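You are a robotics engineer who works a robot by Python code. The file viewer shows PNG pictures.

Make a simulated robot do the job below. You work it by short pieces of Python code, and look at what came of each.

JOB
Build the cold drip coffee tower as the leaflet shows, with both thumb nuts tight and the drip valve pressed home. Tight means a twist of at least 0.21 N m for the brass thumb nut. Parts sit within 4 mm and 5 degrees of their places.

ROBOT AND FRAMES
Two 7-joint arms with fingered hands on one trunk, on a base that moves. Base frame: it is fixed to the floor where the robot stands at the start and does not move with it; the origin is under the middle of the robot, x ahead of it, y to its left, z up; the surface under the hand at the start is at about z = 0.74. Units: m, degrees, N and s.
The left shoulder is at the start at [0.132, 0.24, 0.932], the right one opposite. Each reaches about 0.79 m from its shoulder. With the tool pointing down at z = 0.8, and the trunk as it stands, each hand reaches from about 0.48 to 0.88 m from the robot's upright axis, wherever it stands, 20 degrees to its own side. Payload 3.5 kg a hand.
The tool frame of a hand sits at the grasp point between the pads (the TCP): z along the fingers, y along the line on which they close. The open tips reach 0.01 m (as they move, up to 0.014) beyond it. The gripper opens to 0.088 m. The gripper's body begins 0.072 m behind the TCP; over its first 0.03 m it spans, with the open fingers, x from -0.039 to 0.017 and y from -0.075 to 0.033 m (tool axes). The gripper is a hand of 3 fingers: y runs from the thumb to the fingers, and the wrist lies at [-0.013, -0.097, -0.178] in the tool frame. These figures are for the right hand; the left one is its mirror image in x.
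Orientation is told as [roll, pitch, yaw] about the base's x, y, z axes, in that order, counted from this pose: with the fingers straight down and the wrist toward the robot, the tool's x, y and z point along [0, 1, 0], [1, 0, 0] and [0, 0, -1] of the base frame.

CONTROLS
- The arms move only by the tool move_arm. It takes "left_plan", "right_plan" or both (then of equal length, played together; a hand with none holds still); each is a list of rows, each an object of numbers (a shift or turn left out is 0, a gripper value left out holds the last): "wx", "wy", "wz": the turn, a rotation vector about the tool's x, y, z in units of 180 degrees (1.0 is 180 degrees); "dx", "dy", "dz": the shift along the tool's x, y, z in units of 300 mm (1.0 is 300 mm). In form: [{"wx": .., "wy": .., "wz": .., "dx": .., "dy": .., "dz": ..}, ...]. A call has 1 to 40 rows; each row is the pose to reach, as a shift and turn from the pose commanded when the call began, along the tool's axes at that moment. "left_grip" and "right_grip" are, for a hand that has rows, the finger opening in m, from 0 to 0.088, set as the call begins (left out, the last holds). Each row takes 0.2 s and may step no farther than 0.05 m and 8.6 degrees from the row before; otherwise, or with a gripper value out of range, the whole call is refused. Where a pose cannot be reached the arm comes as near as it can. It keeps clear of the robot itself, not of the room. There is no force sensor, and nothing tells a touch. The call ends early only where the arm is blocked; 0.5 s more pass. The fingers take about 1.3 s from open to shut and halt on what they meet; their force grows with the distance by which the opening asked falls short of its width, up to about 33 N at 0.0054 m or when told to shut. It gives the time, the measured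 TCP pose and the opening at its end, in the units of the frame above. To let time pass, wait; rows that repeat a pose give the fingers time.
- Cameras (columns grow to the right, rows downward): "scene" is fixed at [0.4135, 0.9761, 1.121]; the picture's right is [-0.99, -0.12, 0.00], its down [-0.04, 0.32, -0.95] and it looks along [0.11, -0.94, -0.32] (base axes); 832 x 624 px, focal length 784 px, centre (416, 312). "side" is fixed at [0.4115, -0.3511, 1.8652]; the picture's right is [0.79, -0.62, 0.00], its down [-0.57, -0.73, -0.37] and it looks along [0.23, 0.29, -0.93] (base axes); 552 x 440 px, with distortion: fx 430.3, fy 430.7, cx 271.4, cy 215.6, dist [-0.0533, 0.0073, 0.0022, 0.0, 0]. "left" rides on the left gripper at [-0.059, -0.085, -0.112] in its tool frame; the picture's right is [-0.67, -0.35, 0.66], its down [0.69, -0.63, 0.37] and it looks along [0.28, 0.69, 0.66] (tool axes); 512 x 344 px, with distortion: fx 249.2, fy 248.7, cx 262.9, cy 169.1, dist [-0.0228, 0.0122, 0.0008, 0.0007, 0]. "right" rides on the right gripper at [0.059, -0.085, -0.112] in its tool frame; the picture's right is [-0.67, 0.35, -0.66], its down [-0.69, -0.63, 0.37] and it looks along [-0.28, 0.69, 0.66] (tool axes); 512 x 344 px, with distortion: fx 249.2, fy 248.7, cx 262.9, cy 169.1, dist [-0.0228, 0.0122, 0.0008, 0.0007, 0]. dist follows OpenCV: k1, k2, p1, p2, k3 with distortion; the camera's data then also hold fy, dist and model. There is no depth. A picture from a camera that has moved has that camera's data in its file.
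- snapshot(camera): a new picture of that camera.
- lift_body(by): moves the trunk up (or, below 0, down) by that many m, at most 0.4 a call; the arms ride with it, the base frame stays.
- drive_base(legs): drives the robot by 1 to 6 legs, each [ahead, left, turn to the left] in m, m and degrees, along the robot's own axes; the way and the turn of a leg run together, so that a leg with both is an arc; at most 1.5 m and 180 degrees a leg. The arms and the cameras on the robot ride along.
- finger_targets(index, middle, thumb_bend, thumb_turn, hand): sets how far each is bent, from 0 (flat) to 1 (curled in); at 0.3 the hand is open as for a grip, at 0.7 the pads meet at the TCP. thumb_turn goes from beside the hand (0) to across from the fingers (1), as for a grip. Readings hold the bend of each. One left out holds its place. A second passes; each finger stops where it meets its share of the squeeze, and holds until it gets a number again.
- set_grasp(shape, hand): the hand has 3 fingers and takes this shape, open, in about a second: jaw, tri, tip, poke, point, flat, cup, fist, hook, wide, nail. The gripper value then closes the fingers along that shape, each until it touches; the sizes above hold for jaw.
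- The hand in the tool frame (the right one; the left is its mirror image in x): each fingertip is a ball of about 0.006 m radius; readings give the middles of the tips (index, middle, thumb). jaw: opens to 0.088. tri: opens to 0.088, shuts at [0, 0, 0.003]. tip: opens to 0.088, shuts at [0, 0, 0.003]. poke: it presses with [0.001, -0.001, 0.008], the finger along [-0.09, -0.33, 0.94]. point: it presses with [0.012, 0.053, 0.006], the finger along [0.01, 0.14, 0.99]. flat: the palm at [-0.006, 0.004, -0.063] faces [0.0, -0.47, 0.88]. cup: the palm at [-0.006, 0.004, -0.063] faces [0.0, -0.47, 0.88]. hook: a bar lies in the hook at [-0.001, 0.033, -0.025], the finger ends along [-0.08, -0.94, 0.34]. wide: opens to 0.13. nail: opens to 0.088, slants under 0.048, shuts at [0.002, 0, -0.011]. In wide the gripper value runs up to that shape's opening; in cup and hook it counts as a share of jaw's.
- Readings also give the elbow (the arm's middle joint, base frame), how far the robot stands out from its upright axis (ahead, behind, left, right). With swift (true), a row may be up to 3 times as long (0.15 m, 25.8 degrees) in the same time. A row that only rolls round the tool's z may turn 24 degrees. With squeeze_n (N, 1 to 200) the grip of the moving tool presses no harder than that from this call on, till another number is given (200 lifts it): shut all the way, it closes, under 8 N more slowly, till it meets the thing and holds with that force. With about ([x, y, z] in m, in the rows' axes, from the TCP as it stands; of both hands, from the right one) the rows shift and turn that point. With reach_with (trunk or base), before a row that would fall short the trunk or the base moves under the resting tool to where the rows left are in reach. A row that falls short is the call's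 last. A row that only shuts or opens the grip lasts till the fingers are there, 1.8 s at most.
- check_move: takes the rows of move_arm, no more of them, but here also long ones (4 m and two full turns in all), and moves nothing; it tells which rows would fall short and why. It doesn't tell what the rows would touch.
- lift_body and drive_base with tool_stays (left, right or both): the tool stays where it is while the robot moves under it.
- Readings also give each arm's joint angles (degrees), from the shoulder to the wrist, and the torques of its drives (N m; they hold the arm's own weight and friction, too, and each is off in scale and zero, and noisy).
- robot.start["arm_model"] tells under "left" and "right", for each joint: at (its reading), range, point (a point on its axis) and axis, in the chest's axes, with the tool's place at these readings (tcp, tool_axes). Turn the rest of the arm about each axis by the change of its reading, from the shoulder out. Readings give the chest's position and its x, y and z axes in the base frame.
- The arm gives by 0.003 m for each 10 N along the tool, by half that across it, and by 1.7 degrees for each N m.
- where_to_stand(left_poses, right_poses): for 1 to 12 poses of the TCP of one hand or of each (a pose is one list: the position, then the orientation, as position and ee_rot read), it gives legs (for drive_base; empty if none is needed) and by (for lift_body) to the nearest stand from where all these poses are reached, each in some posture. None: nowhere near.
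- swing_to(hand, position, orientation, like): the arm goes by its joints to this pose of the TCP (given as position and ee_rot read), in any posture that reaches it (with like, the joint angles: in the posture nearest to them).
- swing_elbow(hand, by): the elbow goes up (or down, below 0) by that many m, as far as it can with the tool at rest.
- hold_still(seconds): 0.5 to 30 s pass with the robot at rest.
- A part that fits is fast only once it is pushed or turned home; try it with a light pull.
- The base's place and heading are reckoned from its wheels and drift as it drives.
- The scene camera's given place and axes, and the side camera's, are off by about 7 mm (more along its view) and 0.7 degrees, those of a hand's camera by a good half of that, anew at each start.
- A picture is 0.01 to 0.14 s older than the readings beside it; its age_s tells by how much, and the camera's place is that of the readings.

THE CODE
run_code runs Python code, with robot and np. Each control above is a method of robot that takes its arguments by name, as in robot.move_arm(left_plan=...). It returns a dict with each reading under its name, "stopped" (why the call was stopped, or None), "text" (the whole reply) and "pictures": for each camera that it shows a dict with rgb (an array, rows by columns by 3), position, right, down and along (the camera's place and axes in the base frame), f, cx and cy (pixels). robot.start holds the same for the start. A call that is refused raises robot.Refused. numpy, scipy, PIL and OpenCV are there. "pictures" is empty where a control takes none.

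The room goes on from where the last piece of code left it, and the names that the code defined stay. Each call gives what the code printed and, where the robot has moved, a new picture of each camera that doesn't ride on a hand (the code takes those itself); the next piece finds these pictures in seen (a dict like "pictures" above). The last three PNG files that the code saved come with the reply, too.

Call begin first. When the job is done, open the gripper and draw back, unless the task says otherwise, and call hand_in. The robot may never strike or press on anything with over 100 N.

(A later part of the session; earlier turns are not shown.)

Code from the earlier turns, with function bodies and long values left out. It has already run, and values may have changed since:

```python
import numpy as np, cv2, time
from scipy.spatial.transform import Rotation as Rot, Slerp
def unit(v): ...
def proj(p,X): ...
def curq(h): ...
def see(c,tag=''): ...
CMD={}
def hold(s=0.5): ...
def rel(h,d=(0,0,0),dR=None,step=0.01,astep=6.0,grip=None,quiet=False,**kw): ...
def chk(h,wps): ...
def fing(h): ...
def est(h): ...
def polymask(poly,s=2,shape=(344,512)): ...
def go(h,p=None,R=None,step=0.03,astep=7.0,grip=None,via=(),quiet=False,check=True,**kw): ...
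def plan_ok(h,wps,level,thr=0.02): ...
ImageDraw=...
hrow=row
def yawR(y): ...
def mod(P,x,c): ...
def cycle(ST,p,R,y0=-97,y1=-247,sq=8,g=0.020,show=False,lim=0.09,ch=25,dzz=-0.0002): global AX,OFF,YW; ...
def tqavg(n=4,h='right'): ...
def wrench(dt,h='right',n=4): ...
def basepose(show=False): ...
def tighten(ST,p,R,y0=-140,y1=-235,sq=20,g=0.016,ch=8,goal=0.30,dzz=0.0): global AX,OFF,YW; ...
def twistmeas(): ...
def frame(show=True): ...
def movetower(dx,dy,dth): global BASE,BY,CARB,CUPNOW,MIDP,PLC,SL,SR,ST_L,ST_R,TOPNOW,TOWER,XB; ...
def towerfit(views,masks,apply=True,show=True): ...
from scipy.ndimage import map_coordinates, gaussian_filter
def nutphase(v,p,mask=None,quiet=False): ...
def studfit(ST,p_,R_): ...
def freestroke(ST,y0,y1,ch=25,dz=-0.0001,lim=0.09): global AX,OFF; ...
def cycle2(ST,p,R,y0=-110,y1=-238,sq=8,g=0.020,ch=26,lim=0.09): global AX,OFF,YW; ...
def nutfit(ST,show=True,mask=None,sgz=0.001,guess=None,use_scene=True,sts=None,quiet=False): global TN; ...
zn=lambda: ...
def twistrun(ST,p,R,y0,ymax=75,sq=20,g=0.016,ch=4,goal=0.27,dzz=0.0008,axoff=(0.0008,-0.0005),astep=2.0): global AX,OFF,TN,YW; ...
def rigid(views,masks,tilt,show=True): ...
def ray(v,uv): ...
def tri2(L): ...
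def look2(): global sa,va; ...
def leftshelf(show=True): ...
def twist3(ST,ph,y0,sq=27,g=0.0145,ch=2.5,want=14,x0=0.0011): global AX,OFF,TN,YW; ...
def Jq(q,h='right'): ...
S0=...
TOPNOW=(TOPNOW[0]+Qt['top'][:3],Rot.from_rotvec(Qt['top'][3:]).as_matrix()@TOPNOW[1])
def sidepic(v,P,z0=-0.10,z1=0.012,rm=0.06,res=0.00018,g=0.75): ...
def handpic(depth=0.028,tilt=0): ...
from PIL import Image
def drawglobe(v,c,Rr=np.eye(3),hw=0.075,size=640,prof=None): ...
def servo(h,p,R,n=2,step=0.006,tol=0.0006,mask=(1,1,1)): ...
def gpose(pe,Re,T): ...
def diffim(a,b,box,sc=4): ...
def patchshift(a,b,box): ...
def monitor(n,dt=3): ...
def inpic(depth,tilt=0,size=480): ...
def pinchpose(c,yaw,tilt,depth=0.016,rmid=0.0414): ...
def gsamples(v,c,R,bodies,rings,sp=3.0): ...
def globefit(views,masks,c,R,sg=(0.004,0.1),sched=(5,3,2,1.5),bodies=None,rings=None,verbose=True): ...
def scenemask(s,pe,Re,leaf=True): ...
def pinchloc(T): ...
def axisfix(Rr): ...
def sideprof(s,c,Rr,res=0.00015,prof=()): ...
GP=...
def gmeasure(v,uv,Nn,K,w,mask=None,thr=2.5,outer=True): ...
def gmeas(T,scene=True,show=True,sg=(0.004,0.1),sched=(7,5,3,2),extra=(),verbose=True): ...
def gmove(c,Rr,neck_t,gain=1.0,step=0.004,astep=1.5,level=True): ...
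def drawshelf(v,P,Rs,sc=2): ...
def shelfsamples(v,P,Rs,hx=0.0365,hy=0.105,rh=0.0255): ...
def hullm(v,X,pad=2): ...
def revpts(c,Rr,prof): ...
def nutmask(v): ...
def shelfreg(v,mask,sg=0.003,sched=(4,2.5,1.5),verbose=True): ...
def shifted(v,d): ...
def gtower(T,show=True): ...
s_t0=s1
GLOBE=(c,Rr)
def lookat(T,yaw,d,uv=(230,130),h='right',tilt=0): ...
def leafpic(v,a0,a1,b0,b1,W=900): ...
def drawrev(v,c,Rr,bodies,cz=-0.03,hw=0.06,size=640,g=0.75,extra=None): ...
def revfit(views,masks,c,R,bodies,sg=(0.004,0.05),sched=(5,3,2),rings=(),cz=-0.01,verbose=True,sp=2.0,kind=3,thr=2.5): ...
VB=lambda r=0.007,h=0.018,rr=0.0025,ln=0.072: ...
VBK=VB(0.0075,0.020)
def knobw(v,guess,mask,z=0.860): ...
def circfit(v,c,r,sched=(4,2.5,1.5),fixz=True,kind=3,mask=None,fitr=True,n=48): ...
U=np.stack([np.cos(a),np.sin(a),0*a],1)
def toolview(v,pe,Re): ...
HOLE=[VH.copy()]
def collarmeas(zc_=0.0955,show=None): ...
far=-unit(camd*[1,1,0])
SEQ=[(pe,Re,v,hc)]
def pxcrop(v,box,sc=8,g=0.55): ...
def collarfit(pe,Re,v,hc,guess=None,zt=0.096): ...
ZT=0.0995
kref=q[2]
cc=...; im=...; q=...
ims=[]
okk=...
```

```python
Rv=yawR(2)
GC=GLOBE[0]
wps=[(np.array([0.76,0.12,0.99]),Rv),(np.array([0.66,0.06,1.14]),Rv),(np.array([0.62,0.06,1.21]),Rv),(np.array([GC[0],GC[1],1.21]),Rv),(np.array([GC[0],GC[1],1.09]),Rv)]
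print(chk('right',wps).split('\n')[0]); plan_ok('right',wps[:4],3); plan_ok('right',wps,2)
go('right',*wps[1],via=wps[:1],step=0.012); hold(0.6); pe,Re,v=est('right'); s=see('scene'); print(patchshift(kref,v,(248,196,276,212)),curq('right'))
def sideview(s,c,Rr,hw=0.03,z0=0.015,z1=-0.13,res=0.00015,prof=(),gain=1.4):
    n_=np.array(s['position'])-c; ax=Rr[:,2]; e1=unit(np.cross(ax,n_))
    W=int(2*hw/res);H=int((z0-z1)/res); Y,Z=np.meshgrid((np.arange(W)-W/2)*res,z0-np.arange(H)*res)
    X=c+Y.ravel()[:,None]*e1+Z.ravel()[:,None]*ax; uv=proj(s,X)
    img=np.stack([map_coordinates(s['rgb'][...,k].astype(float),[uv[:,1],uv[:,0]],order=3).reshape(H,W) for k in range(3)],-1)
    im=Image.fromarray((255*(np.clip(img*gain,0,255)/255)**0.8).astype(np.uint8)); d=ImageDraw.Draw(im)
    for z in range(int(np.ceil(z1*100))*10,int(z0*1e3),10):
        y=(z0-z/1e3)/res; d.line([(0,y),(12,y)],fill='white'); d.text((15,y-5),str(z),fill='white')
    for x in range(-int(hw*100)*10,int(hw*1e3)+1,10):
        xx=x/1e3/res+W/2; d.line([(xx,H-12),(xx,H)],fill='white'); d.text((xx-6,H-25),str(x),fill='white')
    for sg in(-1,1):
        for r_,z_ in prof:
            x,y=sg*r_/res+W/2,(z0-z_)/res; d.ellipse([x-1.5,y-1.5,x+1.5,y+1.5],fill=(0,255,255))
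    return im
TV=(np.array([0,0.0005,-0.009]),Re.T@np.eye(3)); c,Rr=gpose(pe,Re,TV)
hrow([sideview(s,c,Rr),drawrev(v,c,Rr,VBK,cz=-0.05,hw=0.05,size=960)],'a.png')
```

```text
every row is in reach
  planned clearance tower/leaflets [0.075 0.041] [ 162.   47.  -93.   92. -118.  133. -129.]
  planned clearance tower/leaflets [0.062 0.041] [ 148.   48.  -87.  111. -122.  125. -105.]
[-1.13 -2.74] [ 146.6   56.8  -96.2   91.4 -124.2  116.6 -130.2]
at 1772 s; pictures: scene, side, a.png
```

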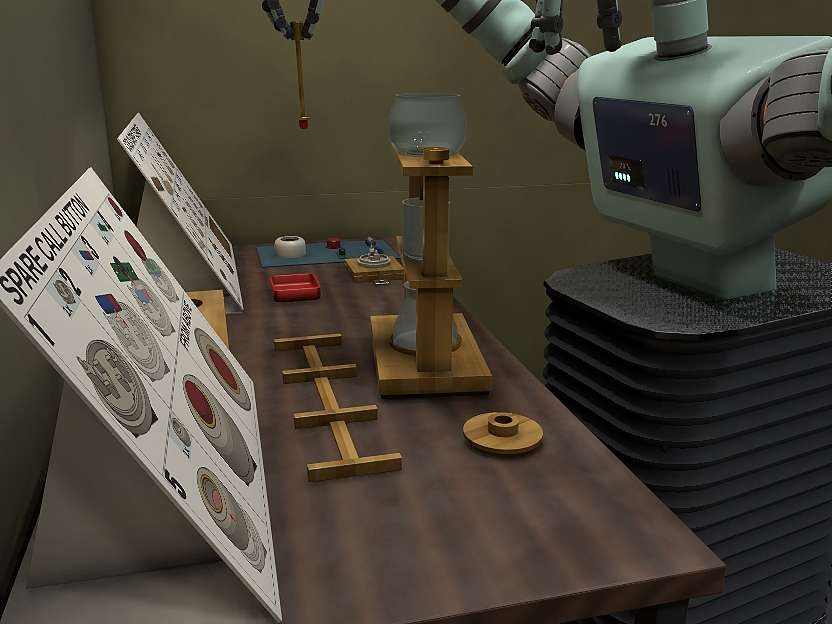

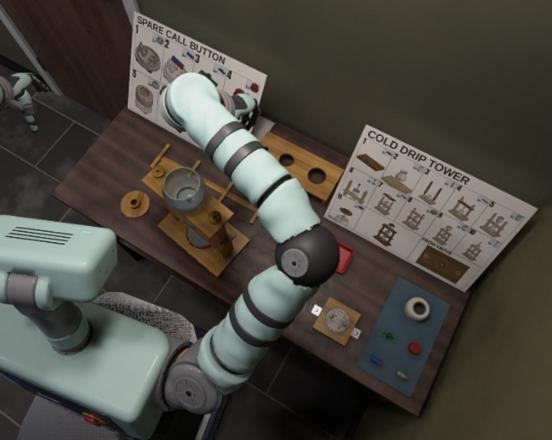

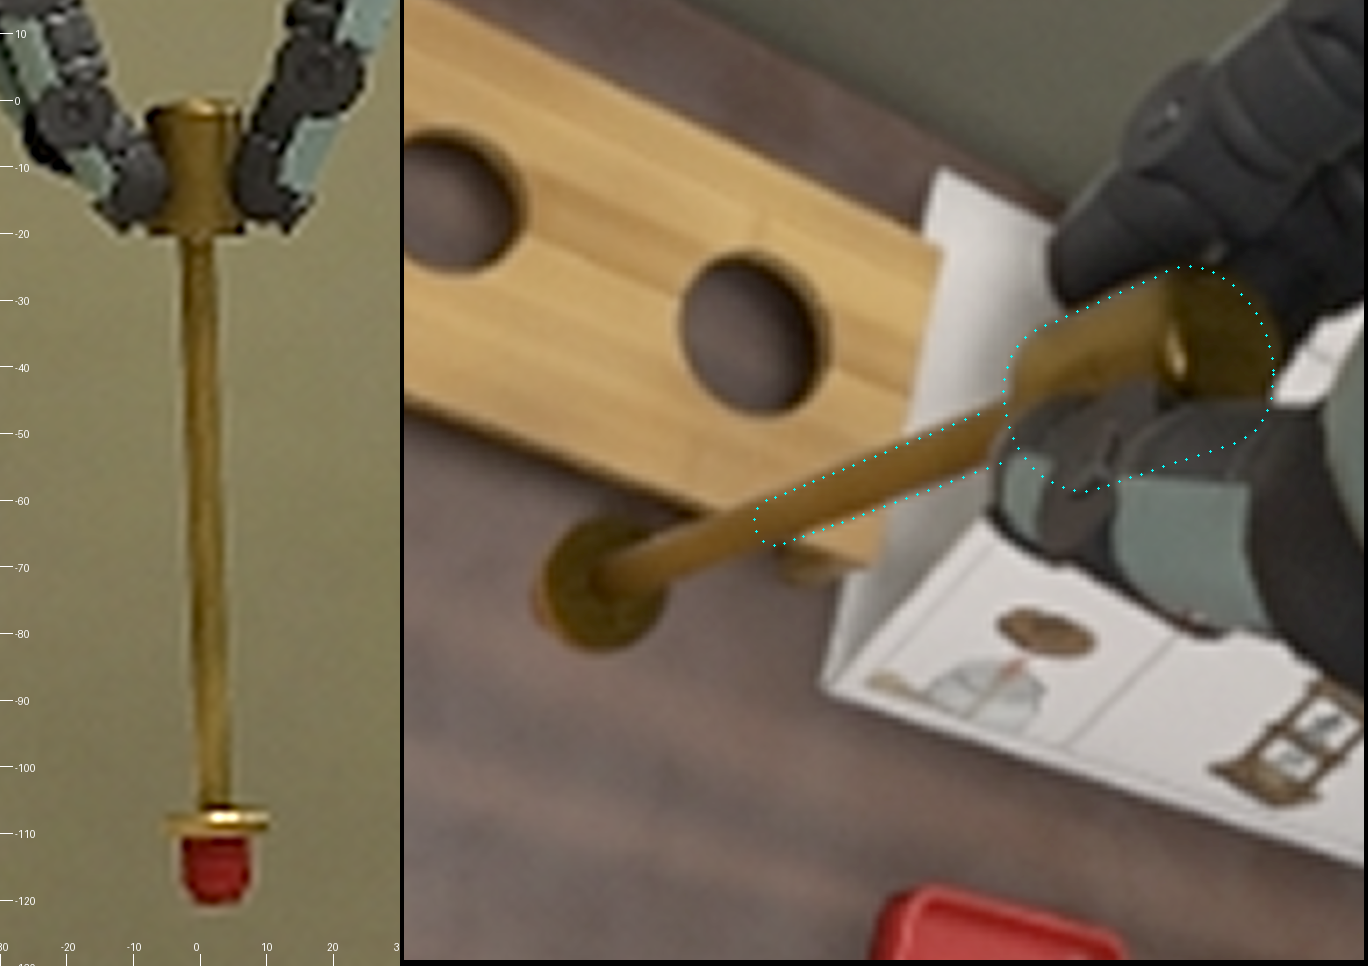

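```python
VPROF=[(0.0075,0),(0.0075,-0.020),(0.0025,-0.020),(0.0025,-0.107),(0.008,-0.107),(0.008,-0.110),(0.0052,-0.110),(0.0052,-0.1175),(0.0032,-0.1205)]
VBF=[VBK[0],[(0.0025,-0.020),(0.0025,-0.107)],[(0.008,-0.107),(0.008,-0.110)],[(0.0052,-0.110),(0.0052,-0.1175),(0.0032,-0.1205)]]
MP10=polymask([(482,385),(510,335),(565,285),(660,240),(700,226),(800,235),(1024,300),(1024,688),(620,520),(545,505),(485,480),(466,455),(480,422),(555,422),(560,395),(535,388),(500,408)])
def vscenemask(s,pe,Re):
    m=np.zeros(s['rgb'].shape[:2],np.uint8)
    for ch_ in [[(0,-0.012,0.004),(0,-0.02,-0.014),(0,-0.028,-0.045)],[(0.007,0.011,0.004),(0.007,0.02,-0.008),(0.007,0.03,-0.03)],[(-0.009,0.011,0.004),(-0.009,0.02,-0.008),(-0.012,0.035,-0.03)]]:
        uv=proj(s,pe+np.array(ch_)@Re.T); cv2.polylines(m,[np.round(uv).astype(np.int32)],False,1,14)
    return m>0
def vinit(v,s,c,Rr):
    # coarse search over the swing of the plug (pivot at the pinch)
    best_=None; piv=c+Rr@[0,0,-0.012]; zz=np.linspace(-0.03,-0.105,24)
    def brass(w): 
        A=gaussian_filter(w['rgb'].astype(float),(0.6,0.6,0)); return (A[...,0]-A[...,2])/(A.sum(2)+20)
    Bs_=[brass(v),brass(s)]
    for ax in np.radians(np.arange(-4,4.01,0.25)):
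        for ay in np.radians(np.arange(-4,4.01,0.25)):
            R2=Rot.from_rotvec([ax,ay,0]).as_matrix()@Rr; c2=piv-R2@[0,0,-0.012]; X=c2+zz[:,None]*R2[:,2]; sc_=0
            for w,B_ in zip((v,s),Bs_):
                uv=proj(w,X); ok=(uv[:,1]>1); t_=unit(uv[-1]-uv[0]); n_=np.array([t_[1],-t_[0]])*(5.5 if w is v else 3.5)
                f=lambda q: map_coordinates(B_,[q[ok,1],q[ok,0]],order=1)
                sc_+=(f(uv)-np.maximum(f(uv+n_),f(uv-n_))).sum()
            if best_ is None or sc_>best_[0]: best_=(sc_,c2,R2)
    return best_[1],best_[2]
def vmeas(T,dv=None,extramask=None,show=True,coarse=True,pv=None):
    pe,Re,v=est('right') if pv is None else pv[:3]; s=see('scene') if pv is None else pv[3]; c,Rr=gpose(pe,Re,T)
    dv=np.zeros(3) if dv is None else dv; v=shifted(v,dv); s=shifted(s,np.array([0.0002,0.0001,0])); c=c-dv
    if coarse: c,Rr=vinit(v,s,c,Rr)
    ms=vscenemask(s,pe-dv,Re)
    if extramask is not None: ms=ms|extramask(s)
    c,Rr,D=revfit([v,s],[MP10,ms],c,Rr,VBF,sg=(0.002,0.03),sched=(2.5,2,1.5),cz=-0.012,sp=1.5,thr=2)
    T=(Re.T@(c+dv-pe),Re.T@Rr); tip=c+Rr@[0,0,-0.1205]
    print('  knob in tool',np.round(T[0]*1e3,1),'axis',np.round(np.degrees(T[1][:2,2]),1),'tip',np.round(tip,4))
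    if show: hrow([sideview(s,c,Rr,prof=VPROF,res=0.0002),drawrev(v,c,Rr,VBF,cz=-0.05,hw=0.05,size=725)],'a.png')
    return T,c,Rr,pe,Re,v,s
def vmove(c,Rr,tip_t,gain=1.0,step=0.004,astep=1.5):
    dR=Rot.from_rotvec(gain*Rot.from_matrix(axisfix(Rr)).as_rotvec()).as_matrix(); tip=c+Rr@[0,0,-0.1205]; pc_,Rc_=CMD['right']
    go('right',tip_t+dR@(pc_-tip),dR@Rc_,step=step,astep=astep,quiet=True,check=False); hold(0.6)
TV,c,Rr,pe,Re,v,s=vmeas(TV,show=False)
vmove(c,Rr,np.array([0.62,0.062,1.098]),step=0.012)
TV,c,Rr,pe,Re,v,s=vmeas(TV,show=False)
vmove(c,Rr,np.array([GC[0],GC[1],1.095]),step=0.012,gain=0.7); print(curq('right'))
TV,c,Rr,pe,Re,v,s=vmeas(TV)
Image.fromarray(v['rgb']).resize((1024,688),Image.LANCZOS).save('b.png')
```

```text
rev n [116, 145] med 0.2 at [0.659  0.0566 1.1512] tilt [ 2.1 -1.4] sd [0.1 0.1 0.1] [0.1 0.1]
  knob in tool [-0.4  1.5 -9.3] axis [-1.5  2. ] tip [0.6545 0.0596 1.0308]
 rev n [111, 113] med 0.23 at [0.6209 0.0608 1.2185] tilt [0.3 1.2] sd [0.2 0.2 0.2] [0.1 0.2]
  knob in tool [-1.5  2.1 -9. ] axis [-0.4  2.2] tip [0.6201 0.0583 1.0981]
[ 164.1   47.   -93.6   93.  -118.8  133.  -128.4]
 rev n [108, 114] med 0.18 at [0.5068 0.0644 1.2155] tilt [-0.5 -0.6] sd [0.2 0.2 0.1] [0.2 0.1]
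  knob in tool [-3.2  3.4 -9.5] axis [-1.2  1.8] tip [0.5077 0.0656 1.095 ]
at 1778 s; pictures: scene, side, a.png, b.png
```

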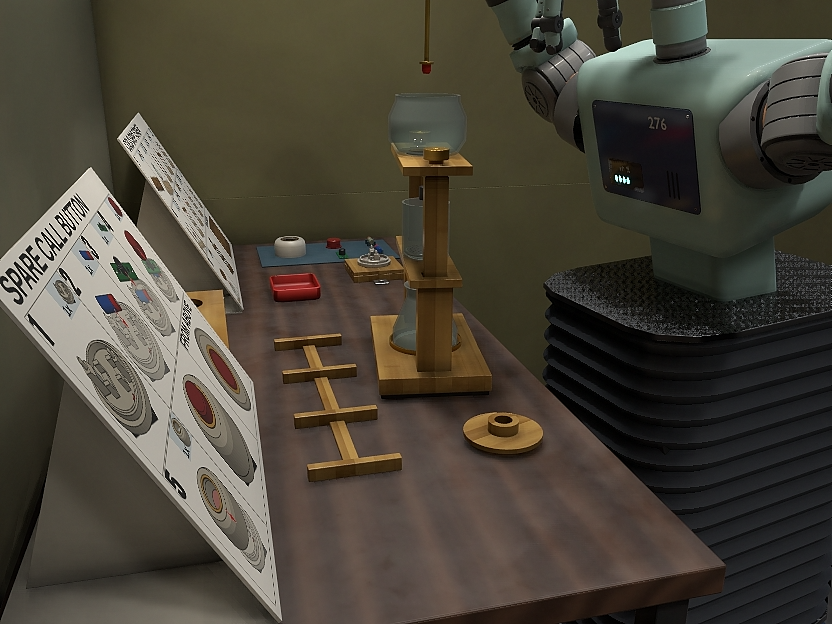

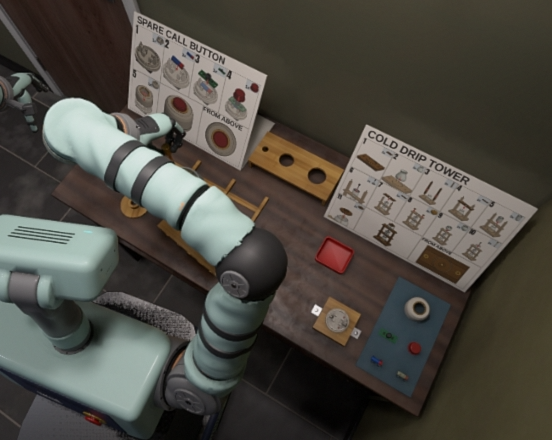

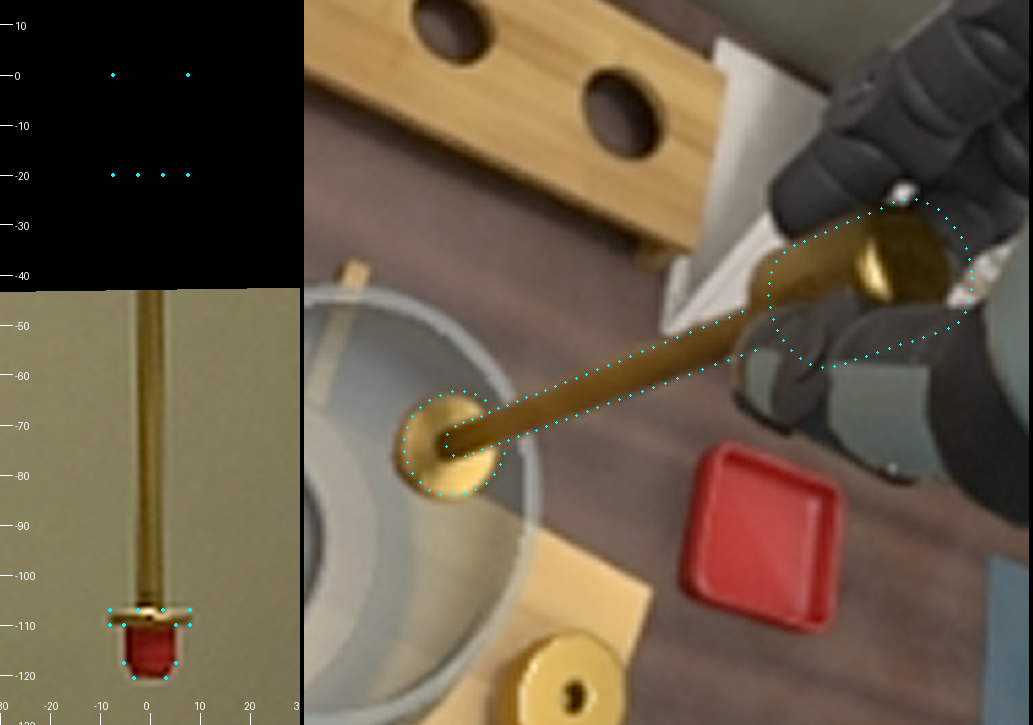

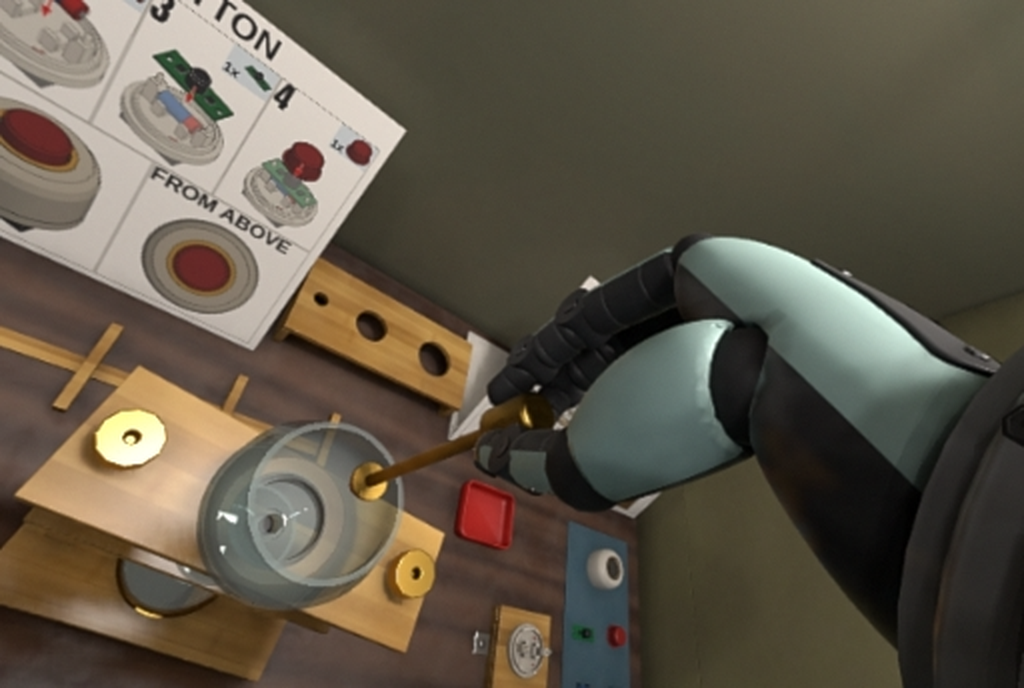

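```python
def towerview():
    pe,Re,v=est('right'); s=see('scene')
    dv=shelfreg(v,MP10|hullm(v,revpts(GC,np.eye(3),GP[:4]),2))
    return pe,Re,v,s,dv
def belowmask(s):
    return hullm(s,TOPNOW[0]+np.array([(a*0.0365,b*0.105,z) for a in(-1,1) for b in(-1,1) for z in(0,-0.06)])@TOPNOW[1].T,1)|nutmask(s)
OUT=np.array([0.5058,0.0655,0.9885]); OV=[]
ims=[]
for zt in (1.095,1.06,1.03):
    if zt<1.09: vmove(c,Rr,np.array([OUT[0],OUT[1],zt]),step=0.008,gain=0.0)
    pv=towerview(); TV,c,Rr,pe,Re,v,s=vmeas((np.array([0,0.001,-0.009]),TV[1]),dv=pv[4],pv=pv,extramask=belowmask,show=False); OV.append(v)
    cg,Rg_,D=globefit([v],[MP10],GC,np.eye(3),sg=(0.002,0.002),sched=(4,3,2))
    ims.append(drawrev(v,OUT,np.eye(3),None,cz=0,hw=0.025,size=620,g=0.9,extra=np.r_[OUT+0.0052*U,OUT+0.008*U[::2],OUT+[0,0,-0.01]+0.0052*U[::3]]))
hrow(ims,'b.png')
hrow([sideview(s,c,Rr,prof=VPROF,res=0.0002),drawrev(v,c,Rr,VBF,cz=-0.06,hw=0.055,size=725)],'a.png')
print(patchshift(s_t0,s,(404,163,476,182)))
```

```text
shelf n 73 med 0.3 off [-1.7  0.9 -0.6] -0.21 sd [0.2 0.1 0.5]
 rev n [114, 114] med 0.18 at [0.5064 0.0651 1.2156] tilt [-0.7 -0.2] sd [0.2 0.1 0.1] [0.1 0.1]
  knob in tool [-1.4  1.4 -9.2] axis [-0.8  1.6] tip [0.5079 0.0655 1.0951]
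 globe n [227] med 0.21 rim [0.5057 0.0651 1.0739] axis tilt xy deg [ 0.3 -0. ] sd [0.1 0.1 0.2] [0.1 0.1]
  shelf n 65 med 0.23 off [-0.5 -0.7 -0.2] -0.17 sd [0.1 0.1 0.4]
 rev n [114, 148] med 0.19 at [0.5043 0.0658 1.1798] tilt [-0.8 -0.1] sd [0.1 0.1 0.1] [0.1 0.1]
  knob in tool [-1.8  1.8 -9.2] axis [-0.9  1.5] tip [0.5059 0.0661 1.0593]
 globe n [238] med 0.26 rim [0.5058 0.0653 1.0735] axis tilt xy deg [0.3 0. ] sd [0.1 0.1 0.2] [0.1 0.1]
  shelf n 70 med 0.17 off [-1.1 -0.5 -0.2] -0.2 sd [0.1 0.1 0.4]
 rev n [114, 146] med 0.2 at [0.5047 0.065  1.15  ] tilt [-0.8 -0.1] sd [0.1 0.1 0.1] [0.1 0.1]
  knob in tool [-1.4  1.3 -8.6] axis [-0.8  1.5] tip [0.5063 0.0651 1.0295]
 globe n [223] med 0.24 rim [0.5059 0.0652 1.0737] axis tilt xy deg [ 0.1 -0.1] sd [0.1 0.1 0.2] [0.1 0.1]
[-0.03 -0.03]
at 1782 s; pictures: scene, side, b.png, a.png
```

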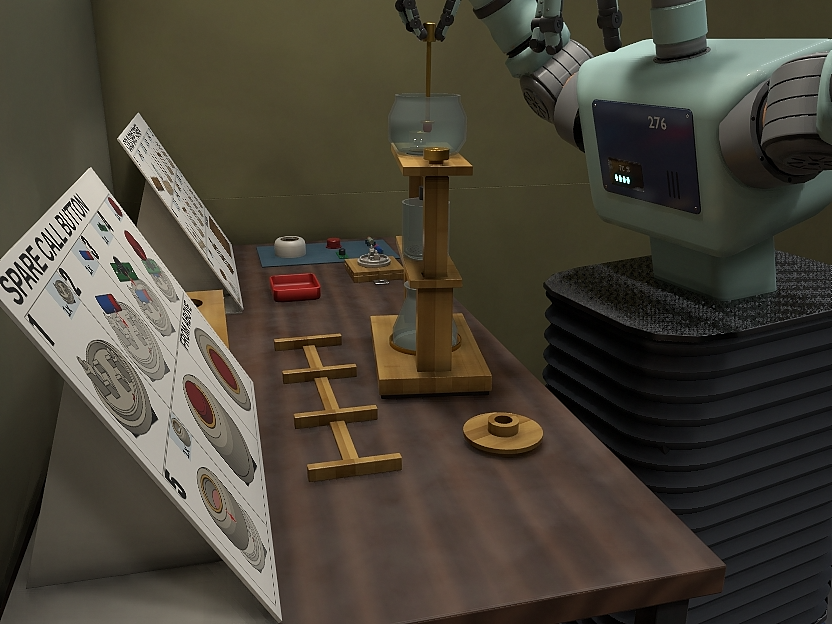

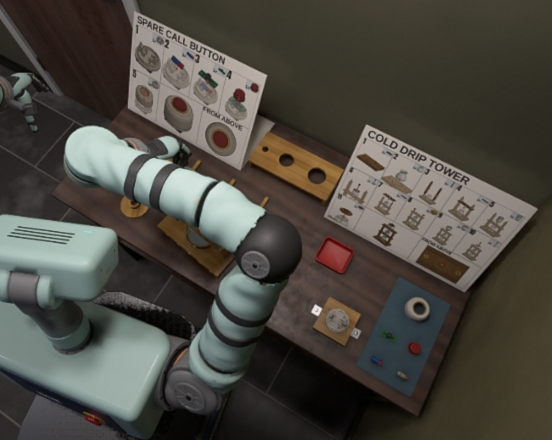

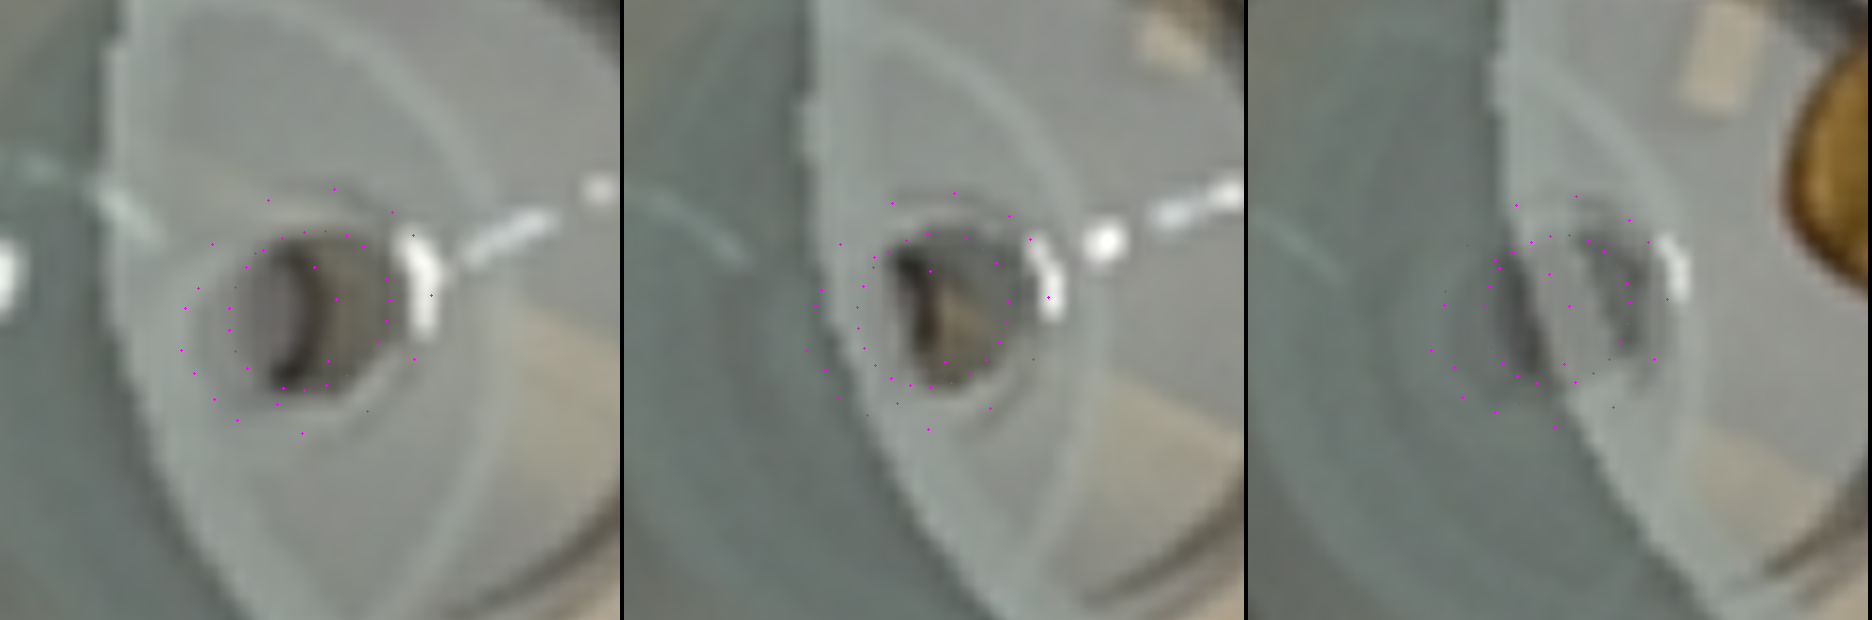

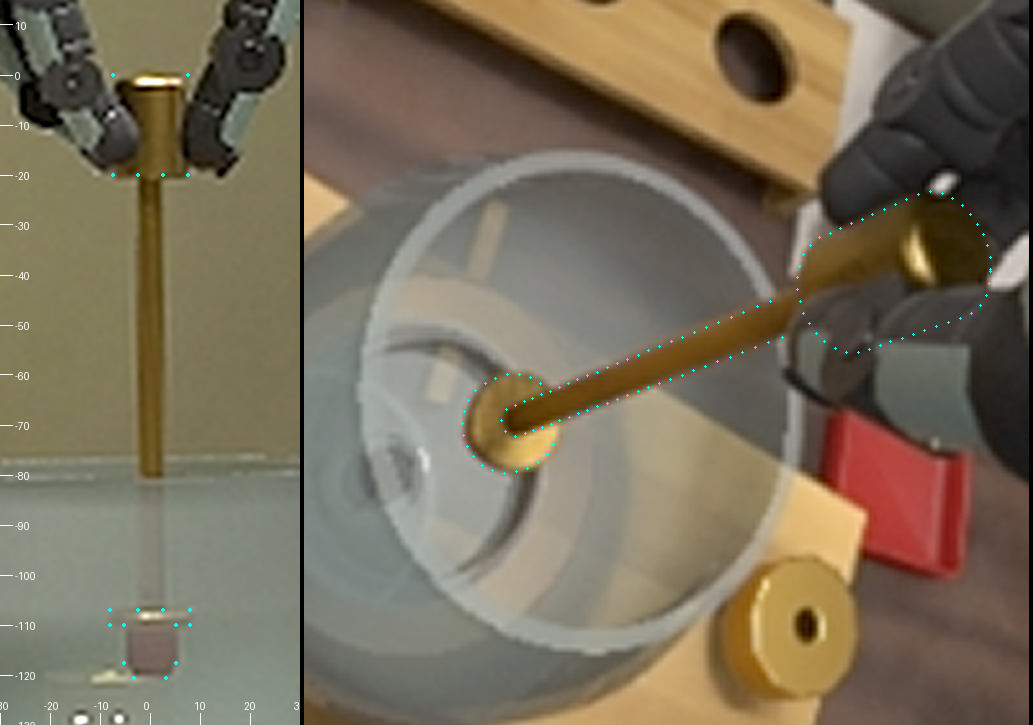

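```python
OUT=np.array([0.5058,0.0653,0.9892])
def vstep(show=False):
    global TV,c,Rr,pe,Re,v,s
    pv=towerview(); TV,c,Rr,pe,Re,v,s=vmeas(TV,dv=pv[4],pv=pv,extramask=belowmask,show=show)
    tip=c+Rr@[0,0,-0.1205]; print('   TIP-OUT mm',np.round((tip-OUT)*1e3,1),'knob z',round(c[2],4),'hand z',round(pe[2]-pv[4][2],4),'cmd z',round(CMD['right'][0][2],4),'tower px',patchshift(s_t0,s,(404,163,476,182)))
    return tip-OUT
vmove(c,Rr,OUT+[0,0,0.012],step=0.005,gain=0.9); e_=vstep()
vmove(c,Rr,OUT+[0,0,0.003],step=0.003,gain=0.5); e_=vstep()
if np.hypot(*e_[:2])>0.0008:
    vmove(c,Rr,OUT+[0,0,0.002],step=0.002,gain=0.0); e_=vstep()
T_free=tqavg()
if np.hypot(*e_[:2])<0.0012:
    vmove(c,Rr,OUT+[0,0,-0.0025],step=0.0015,gain=0.0); e_=vstep(True)
    print(np.round(wrench(tqavg()-T_free)[0],2))
```

```text
shelf n 67 med 0.13 off [-1.  -0.5 -0.9] -0.27 sd [0.1 0.1 0.3]
 rev n [116, 96] med 0.19 at [0.5049 0.066  1.1231] tilt [-0.5  0.2] sd [0.1 0.1 0.2] [0.1 0.1]
  knob in tool [-0.8  1.2 -8.4] axis [-0.5  1.3] tip [0.5059 0.0656 1.0026]
   TIP-OUT mm [ 0.1  0.3 13.4] knob z 1.1231 hand z 1.1146 cmd z 1.1116 tower px [-0.02 -0.02]
  shelf n 66 med 0.12 off [-0.3 -1.  -1.3] -0.26 sd [0.1 0.1 0.4]
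 rev n [116, 80] med 0.17 at [0.5046 0.0654 1.1124] tilt [ 0.2 -0.2] sd [0.1 0.1 0.2] [0.1 0.1]
  knob in tool [-1.1  1.4 -8.3] axis [-0.5  1.4] tip [0.5041 0.0658 0.9919]
   TIP-OUT mm [-1.7  0.5  2.7] knob z 1.1124 hand z 1.1041 cmd z 1.1012 tower px [-0.04 -0.03]
  shelf n 68 med 0.11 off [-0.9 -1.  -0.4] -0.15 sd [0.1 0.1 0.3]
 rev n [115, 82] med 0.16 at [0.5061 0.0657 1.1115] tilt [-0.3  0. ] sd [0.1 0.1 0.2] [0.1 0.1]
  knob in tool [-0.9  0.8 -8.5] axis [-0.3  0.9] tip [0.5067 0.0656 0.991 ]
   TIP-OUT mm [0.9 0.3 1.8] knob z 1.1115 hand z 1.103 cmd z 1.1005 tower px [-0.04 -0.02]
  shelf n 68 med 0.14 off [-0.1 -0.   0.4] -0.24 sd [0.1 0.1 0.3]
 rev n [116, 70] med 0.19 at [0.5058 0.0656 1.107 ] tilt [ 0.1 -0. ] sd [0.1 0.1 0.2] [0.1 0.1]
  knob in tool [-0.9  1.1 -8.8] axis [-0.4  1.3] tip [0.5056 0.0657 0.9865]
   TIP-OUT mm [-0.2  0.4 -2.7] knob z 1.107 hand z 1.0981 cmd z 1.0962 tower px [-0.06 -0.03]
Traceback (most recent call last):
  File "code254", line 14, in <module>
    print(np.round(wrench(tqavg()-T_free)[0],2))
                   ~~~~~~^^^^^^^^^^^^^^^^
  File "code153", line 12, in wrench
    K_=S0@J@np.linalg.inv(J.T@S0@J+Sn); w=K_@dt; C_=S0-K_@J.T@S0
                                          ~~^~~
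ValueError: matmul: Input operand 1 has a mismatch in its core dimension 0, with gufunc signature (n?,k),(k,m?)->(n?,m?) (size 4 is different from 7)
at 1792 s; pictures: scene, side, a.png
```

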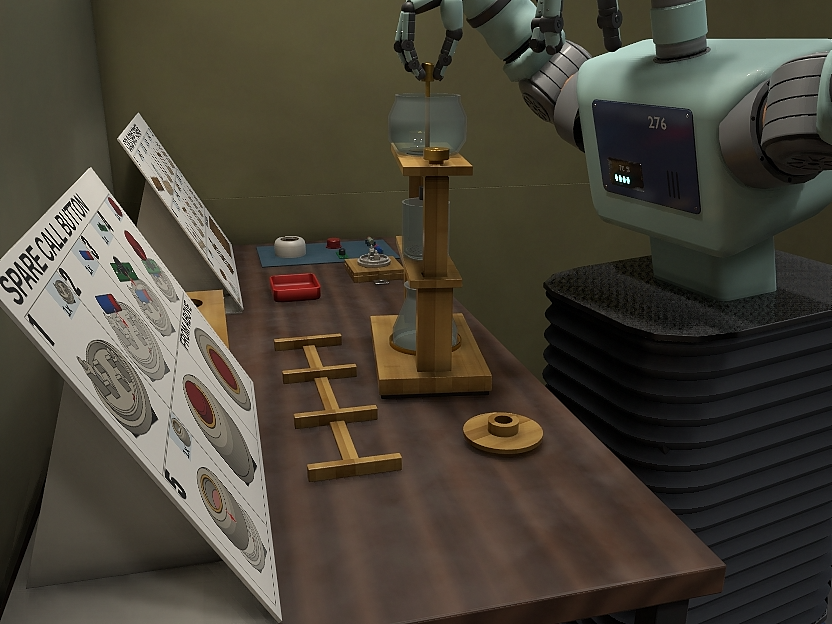

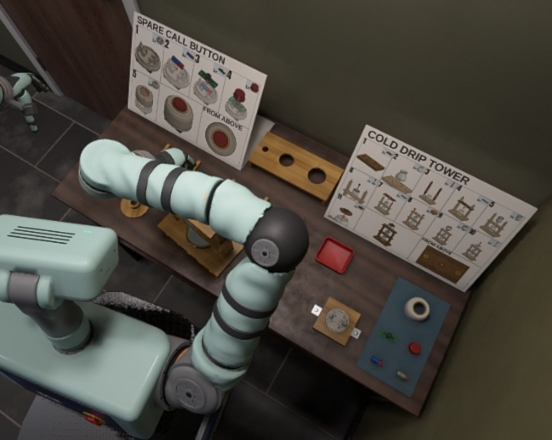

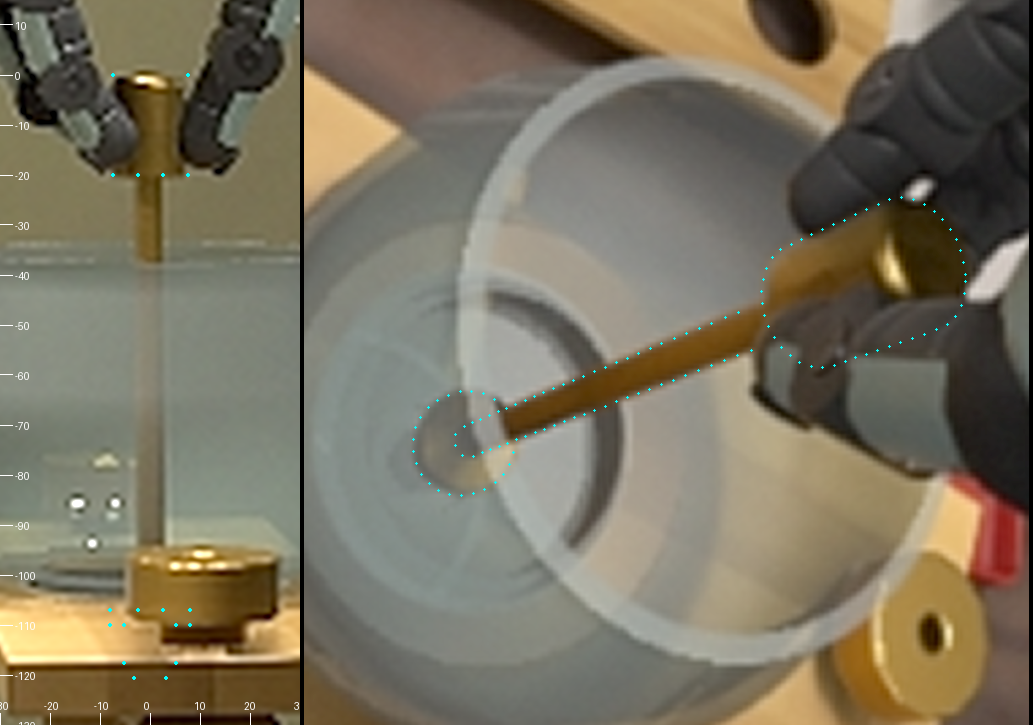

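```python
T0_=np.array(T_free).mean(0)
for i in range(3):
    rel('right',(0,0,-0.002),step=0.001,quiet=True); hold(0.6); e_=vstep(i==2)
    print('   F',np.round(wrench(np.array(tqavg()).mean(0)-T0_)[0][:3],1)); fing('right')
    if TV[0][2]<-0.0115: break
```

```text
shelf n 68 med 0.13 off [-0.1 -1.4  2.9] -0.23 sd [0.1 0.1 0.3]
 rev n [113, 65] med 0.15 at [0.5053 0.0654 1.1043] tilt [-0.3 -0.1] sd [0.1 0.1 0.2] [0.1 0.1]
  knob in tool [ -1.    1.3 -10.2] axis [-0.5  1. ] tip [0.5059 0.0656 0.9838]
   TIP-OUT mm [ 0.1  0.3 -5.4] knob z 1.1043 hand z 1.0942 cmd z 1.0942 tower px [-0.03 -0.03]
   F [ 0.  -0.  -0.2]
  gap 0.0087 bend [0.68, 0.66, 0.67, 1.0] tips [[0.0076, 0.009, 0.0029], [-0.0087, 0.0115, 0.0026], [-0.0004, -0.0086, 0.0016]]
  shelf n 68 med 0.13 off [-1.7 -1.4  2.4] -0.18 sd [0.1 0.1 0.4]
 rev n [111, 68] med 0.16 at [0.5057 0.0655 1.1024] tilt [ 0. -0.] sd [0.1 0.1 0.2] [0.1 0.1]
  knob in tool [ -0.6   0.6 -10.7] axis [-0.4  1.2] tip [0.5056 0.0655 0.9819]
   TIP-OUT mm [-0.2  0.2 -7.3] knob z 1.1024 hand z 1.0917 cmd z 1.0922 tower px [ 0.02 -0.03]
   F [-0.1 -0.   0.2]
  gap 0.0087 bend [0.68, 0.66, 0.67, 1.0] tips [[0.0076, 0.009, 0.0029], [-0.0087, 0.0115, 0.0026], [-0.0004, -0.0086, 0.0016]]
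  shelf n 70 med 0.13 off [-1.6 -0.6  1.2] -0.23 sd [0.1 0.1 0.4]
 rev n [112, 56] med 0.18 at [0.5055 0.0658 1.1007] tilt [-0.2  0. ] sd [0.1 0.1 0.2] [0.1 0.1]
  knob in tool [ -0.5   0.5 -10.1] axis [-0.4  1. ] tip [0.506  0.0658 0.9802]
   TIP-OUT mm [ 0.2  0.5 -9. ] knob z 1.1007 hand z 1.0906 cmd z 1.0902 tower px [ 0.   -0.03]
   F [-0.2 -0.   0.1]
  gap 0.0087 bend [0.67, 0.66, 0.67, 1.0] tips [[0.0076, 0.009, 0.0029], [-0.0087, 0.0115, 0.0026], [-0.0004, -0.0086, 0.0016]]
at 1802 s; pictures: scene, side, a.png
```

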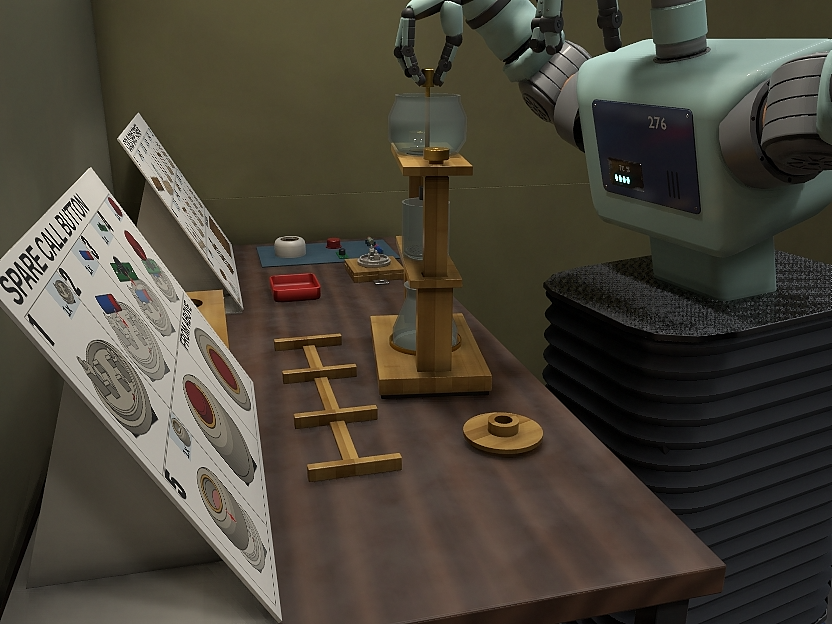

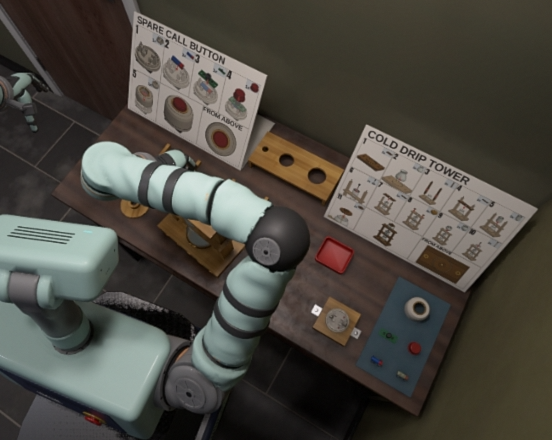

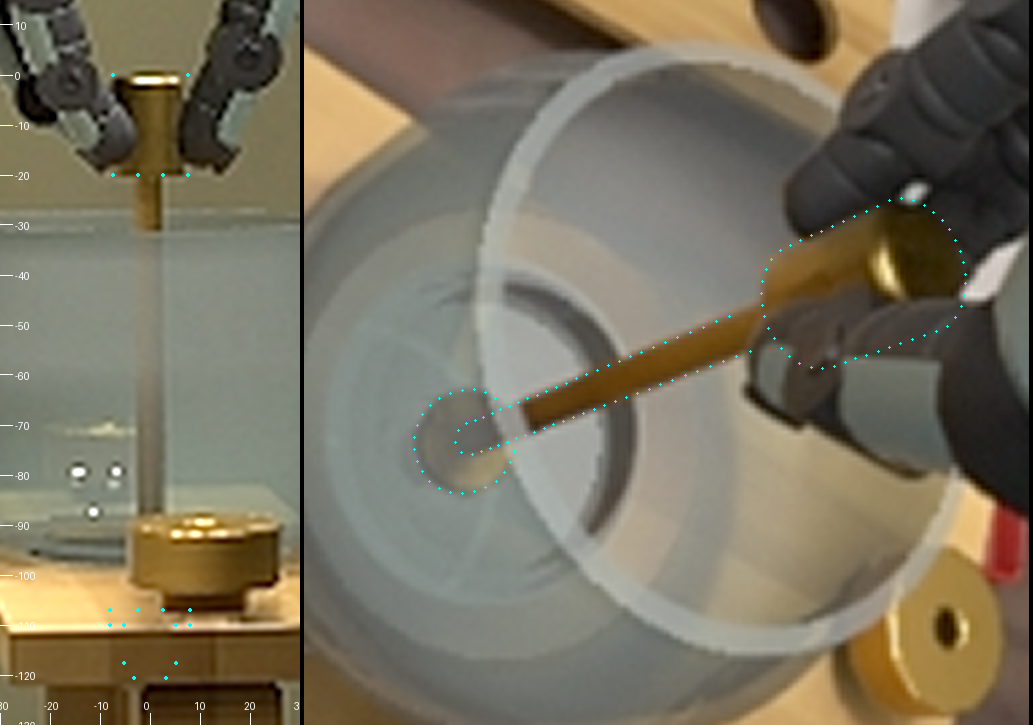

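```python
def force(dt):
    J=wrench(dt)[2]; J=J if J.shape[0]==7 else J.T
    Wt=np.array([1,1,1.5,1.5,3,3,3.]); F=np.linalg.lstsq(J[:,:3]*Wt[:,None],dt*Wt,rcond=None)[0]; return np.round(F,1),np.round(dt,2)
print(np.sqrt(np.diag(S0)))
print(force(np.array(tqavg()).mean(0)-T0_))
def knobz(s):
    # knob top and bottom edges in the scene picture against the globe rim
    return patchshift(s_k0,s,(423,62,435,74))
s_k0=see('scene')
for i in range(3):
    rel('right',(0,0,-0.0015),step=0.001,quiet=True); hold(0.6); e_=vstep(i==2)
    print('   F',force(np.array(tqavg()).mean(0)-T0_),'knob px',knobz(s)); fing('right')
    if TV[0][2]<-0.0135: break
```

```text
[4.   4.   2.   0.04 0.04 0.5 ]
(array([-0.4, -0. ,  0.2]), array([ 0.07, -0.1 ,  0.18,  0.11, -0.  ,  0.04,  0.03]))
  shelf n 67 med 0.12 off [-0.4 -0.9  2.3] -0.18 sd [0.1 0.1 0.4]
 rev n [110, 64] med 0.2 at [0.5057 0.0654 1.0987] tilt [-0.3  0.1] sd [0.1 0.2 0.2] [0.1 0.1]
  knob in tool [ -0.5   0.8 -10.4] axis [-0.2  1. ] tip [0.5063 0.0652 0.9782]
   TIP-OUT mm [  0.5  -0.1 -11. ] knob z 1.0987 hand z 1.0884 cmd z 1.0887 tower px [-0.02 -0.03]
   F (array([-0.2, -0.1, -0.2]), array([-0.03, -0.09,  0.04,  0.18,  0.02,  0.03,  0.02])) knob px [0.07 1.68]
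  gap 0.0094 bend [0.68, 0.66, 0.67, 1.0] tips [[0.0076, 0.009, 0.0029], [-0.0087, 0.0115, 0.0026], [0.0, -0.0088, 0.0018]]
  shelf n 68 med 0.13 off [-0.7 -1.7  1.1] -0.2 sd [0.1 0.1 0.3]
 rev n [108, 64] med 0.2 at [0.5055 0.0656 1.0983] tilt [-0.2  0. ] sd [0.1 0.1 0.2] [0.1 0.1]
  knob in tool [ -0.8   0.9 -10.3] axis [-0.4  1.1] tip [0.5058 0.0656 0.9778]
   TIP-OUT mm [  0.    0.3 -11.4] knob z 1.0983 hand z 1.0879 cmd z 1.0872 tower px [-0.03 -0.05]
   F (array([-0.2,  0. , -2.1]), array([-0.62, -0.43, -0.39,  0.49,  0.19,  0.06,  0.02])) knob px [0.22 2.08]
  gap 0.0094 bend [0.68, 0.66, 0.67, 1.0] tips [[0.0076, 0.009, 0.0029], [-0.0087, 0.0115, 0.0026], [0.0, -0.0088, 0.0018]]
  shelf n 67 med 0.13 off [-0.4 -0.2  1.3] -0.11 sd [0.1 0.1 0.3]
 rev n [112, 63] med 0.2 at [0.5053 0.0655 1.0984] tilt [-0.6 -0.2] sd [0.1 0.1 0.2] [0.1 0.1]
  knob in tool [ -0.4   0.8 -10.8] axis [-0.5  0.8] tip [0.5064 0.0658 0.9779]
   TIP-OUT mm [  0.6   0.5 -11.3] knob z 1.0984 hand z 1.0876 cmd z 1.0857 tower px [ 0.16 -0.03]
   F (array([-0.6, -1.3, -6.3]), array([-1.92, -1.17, -1.38,  1.49,  0.8 ,  0.38, -0.04])) knob px [0.48 1.91]
  gap 0.0095 bend [0.68, 0.66, 0.67, 1.0] tips [[0.0076, 0.009, 0.0029], [-0.0073, 0.0111, 0.0024], [0.0, -0.0088, 0.0018]]
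at 1814 s; pictures: scene, side, a.png
```

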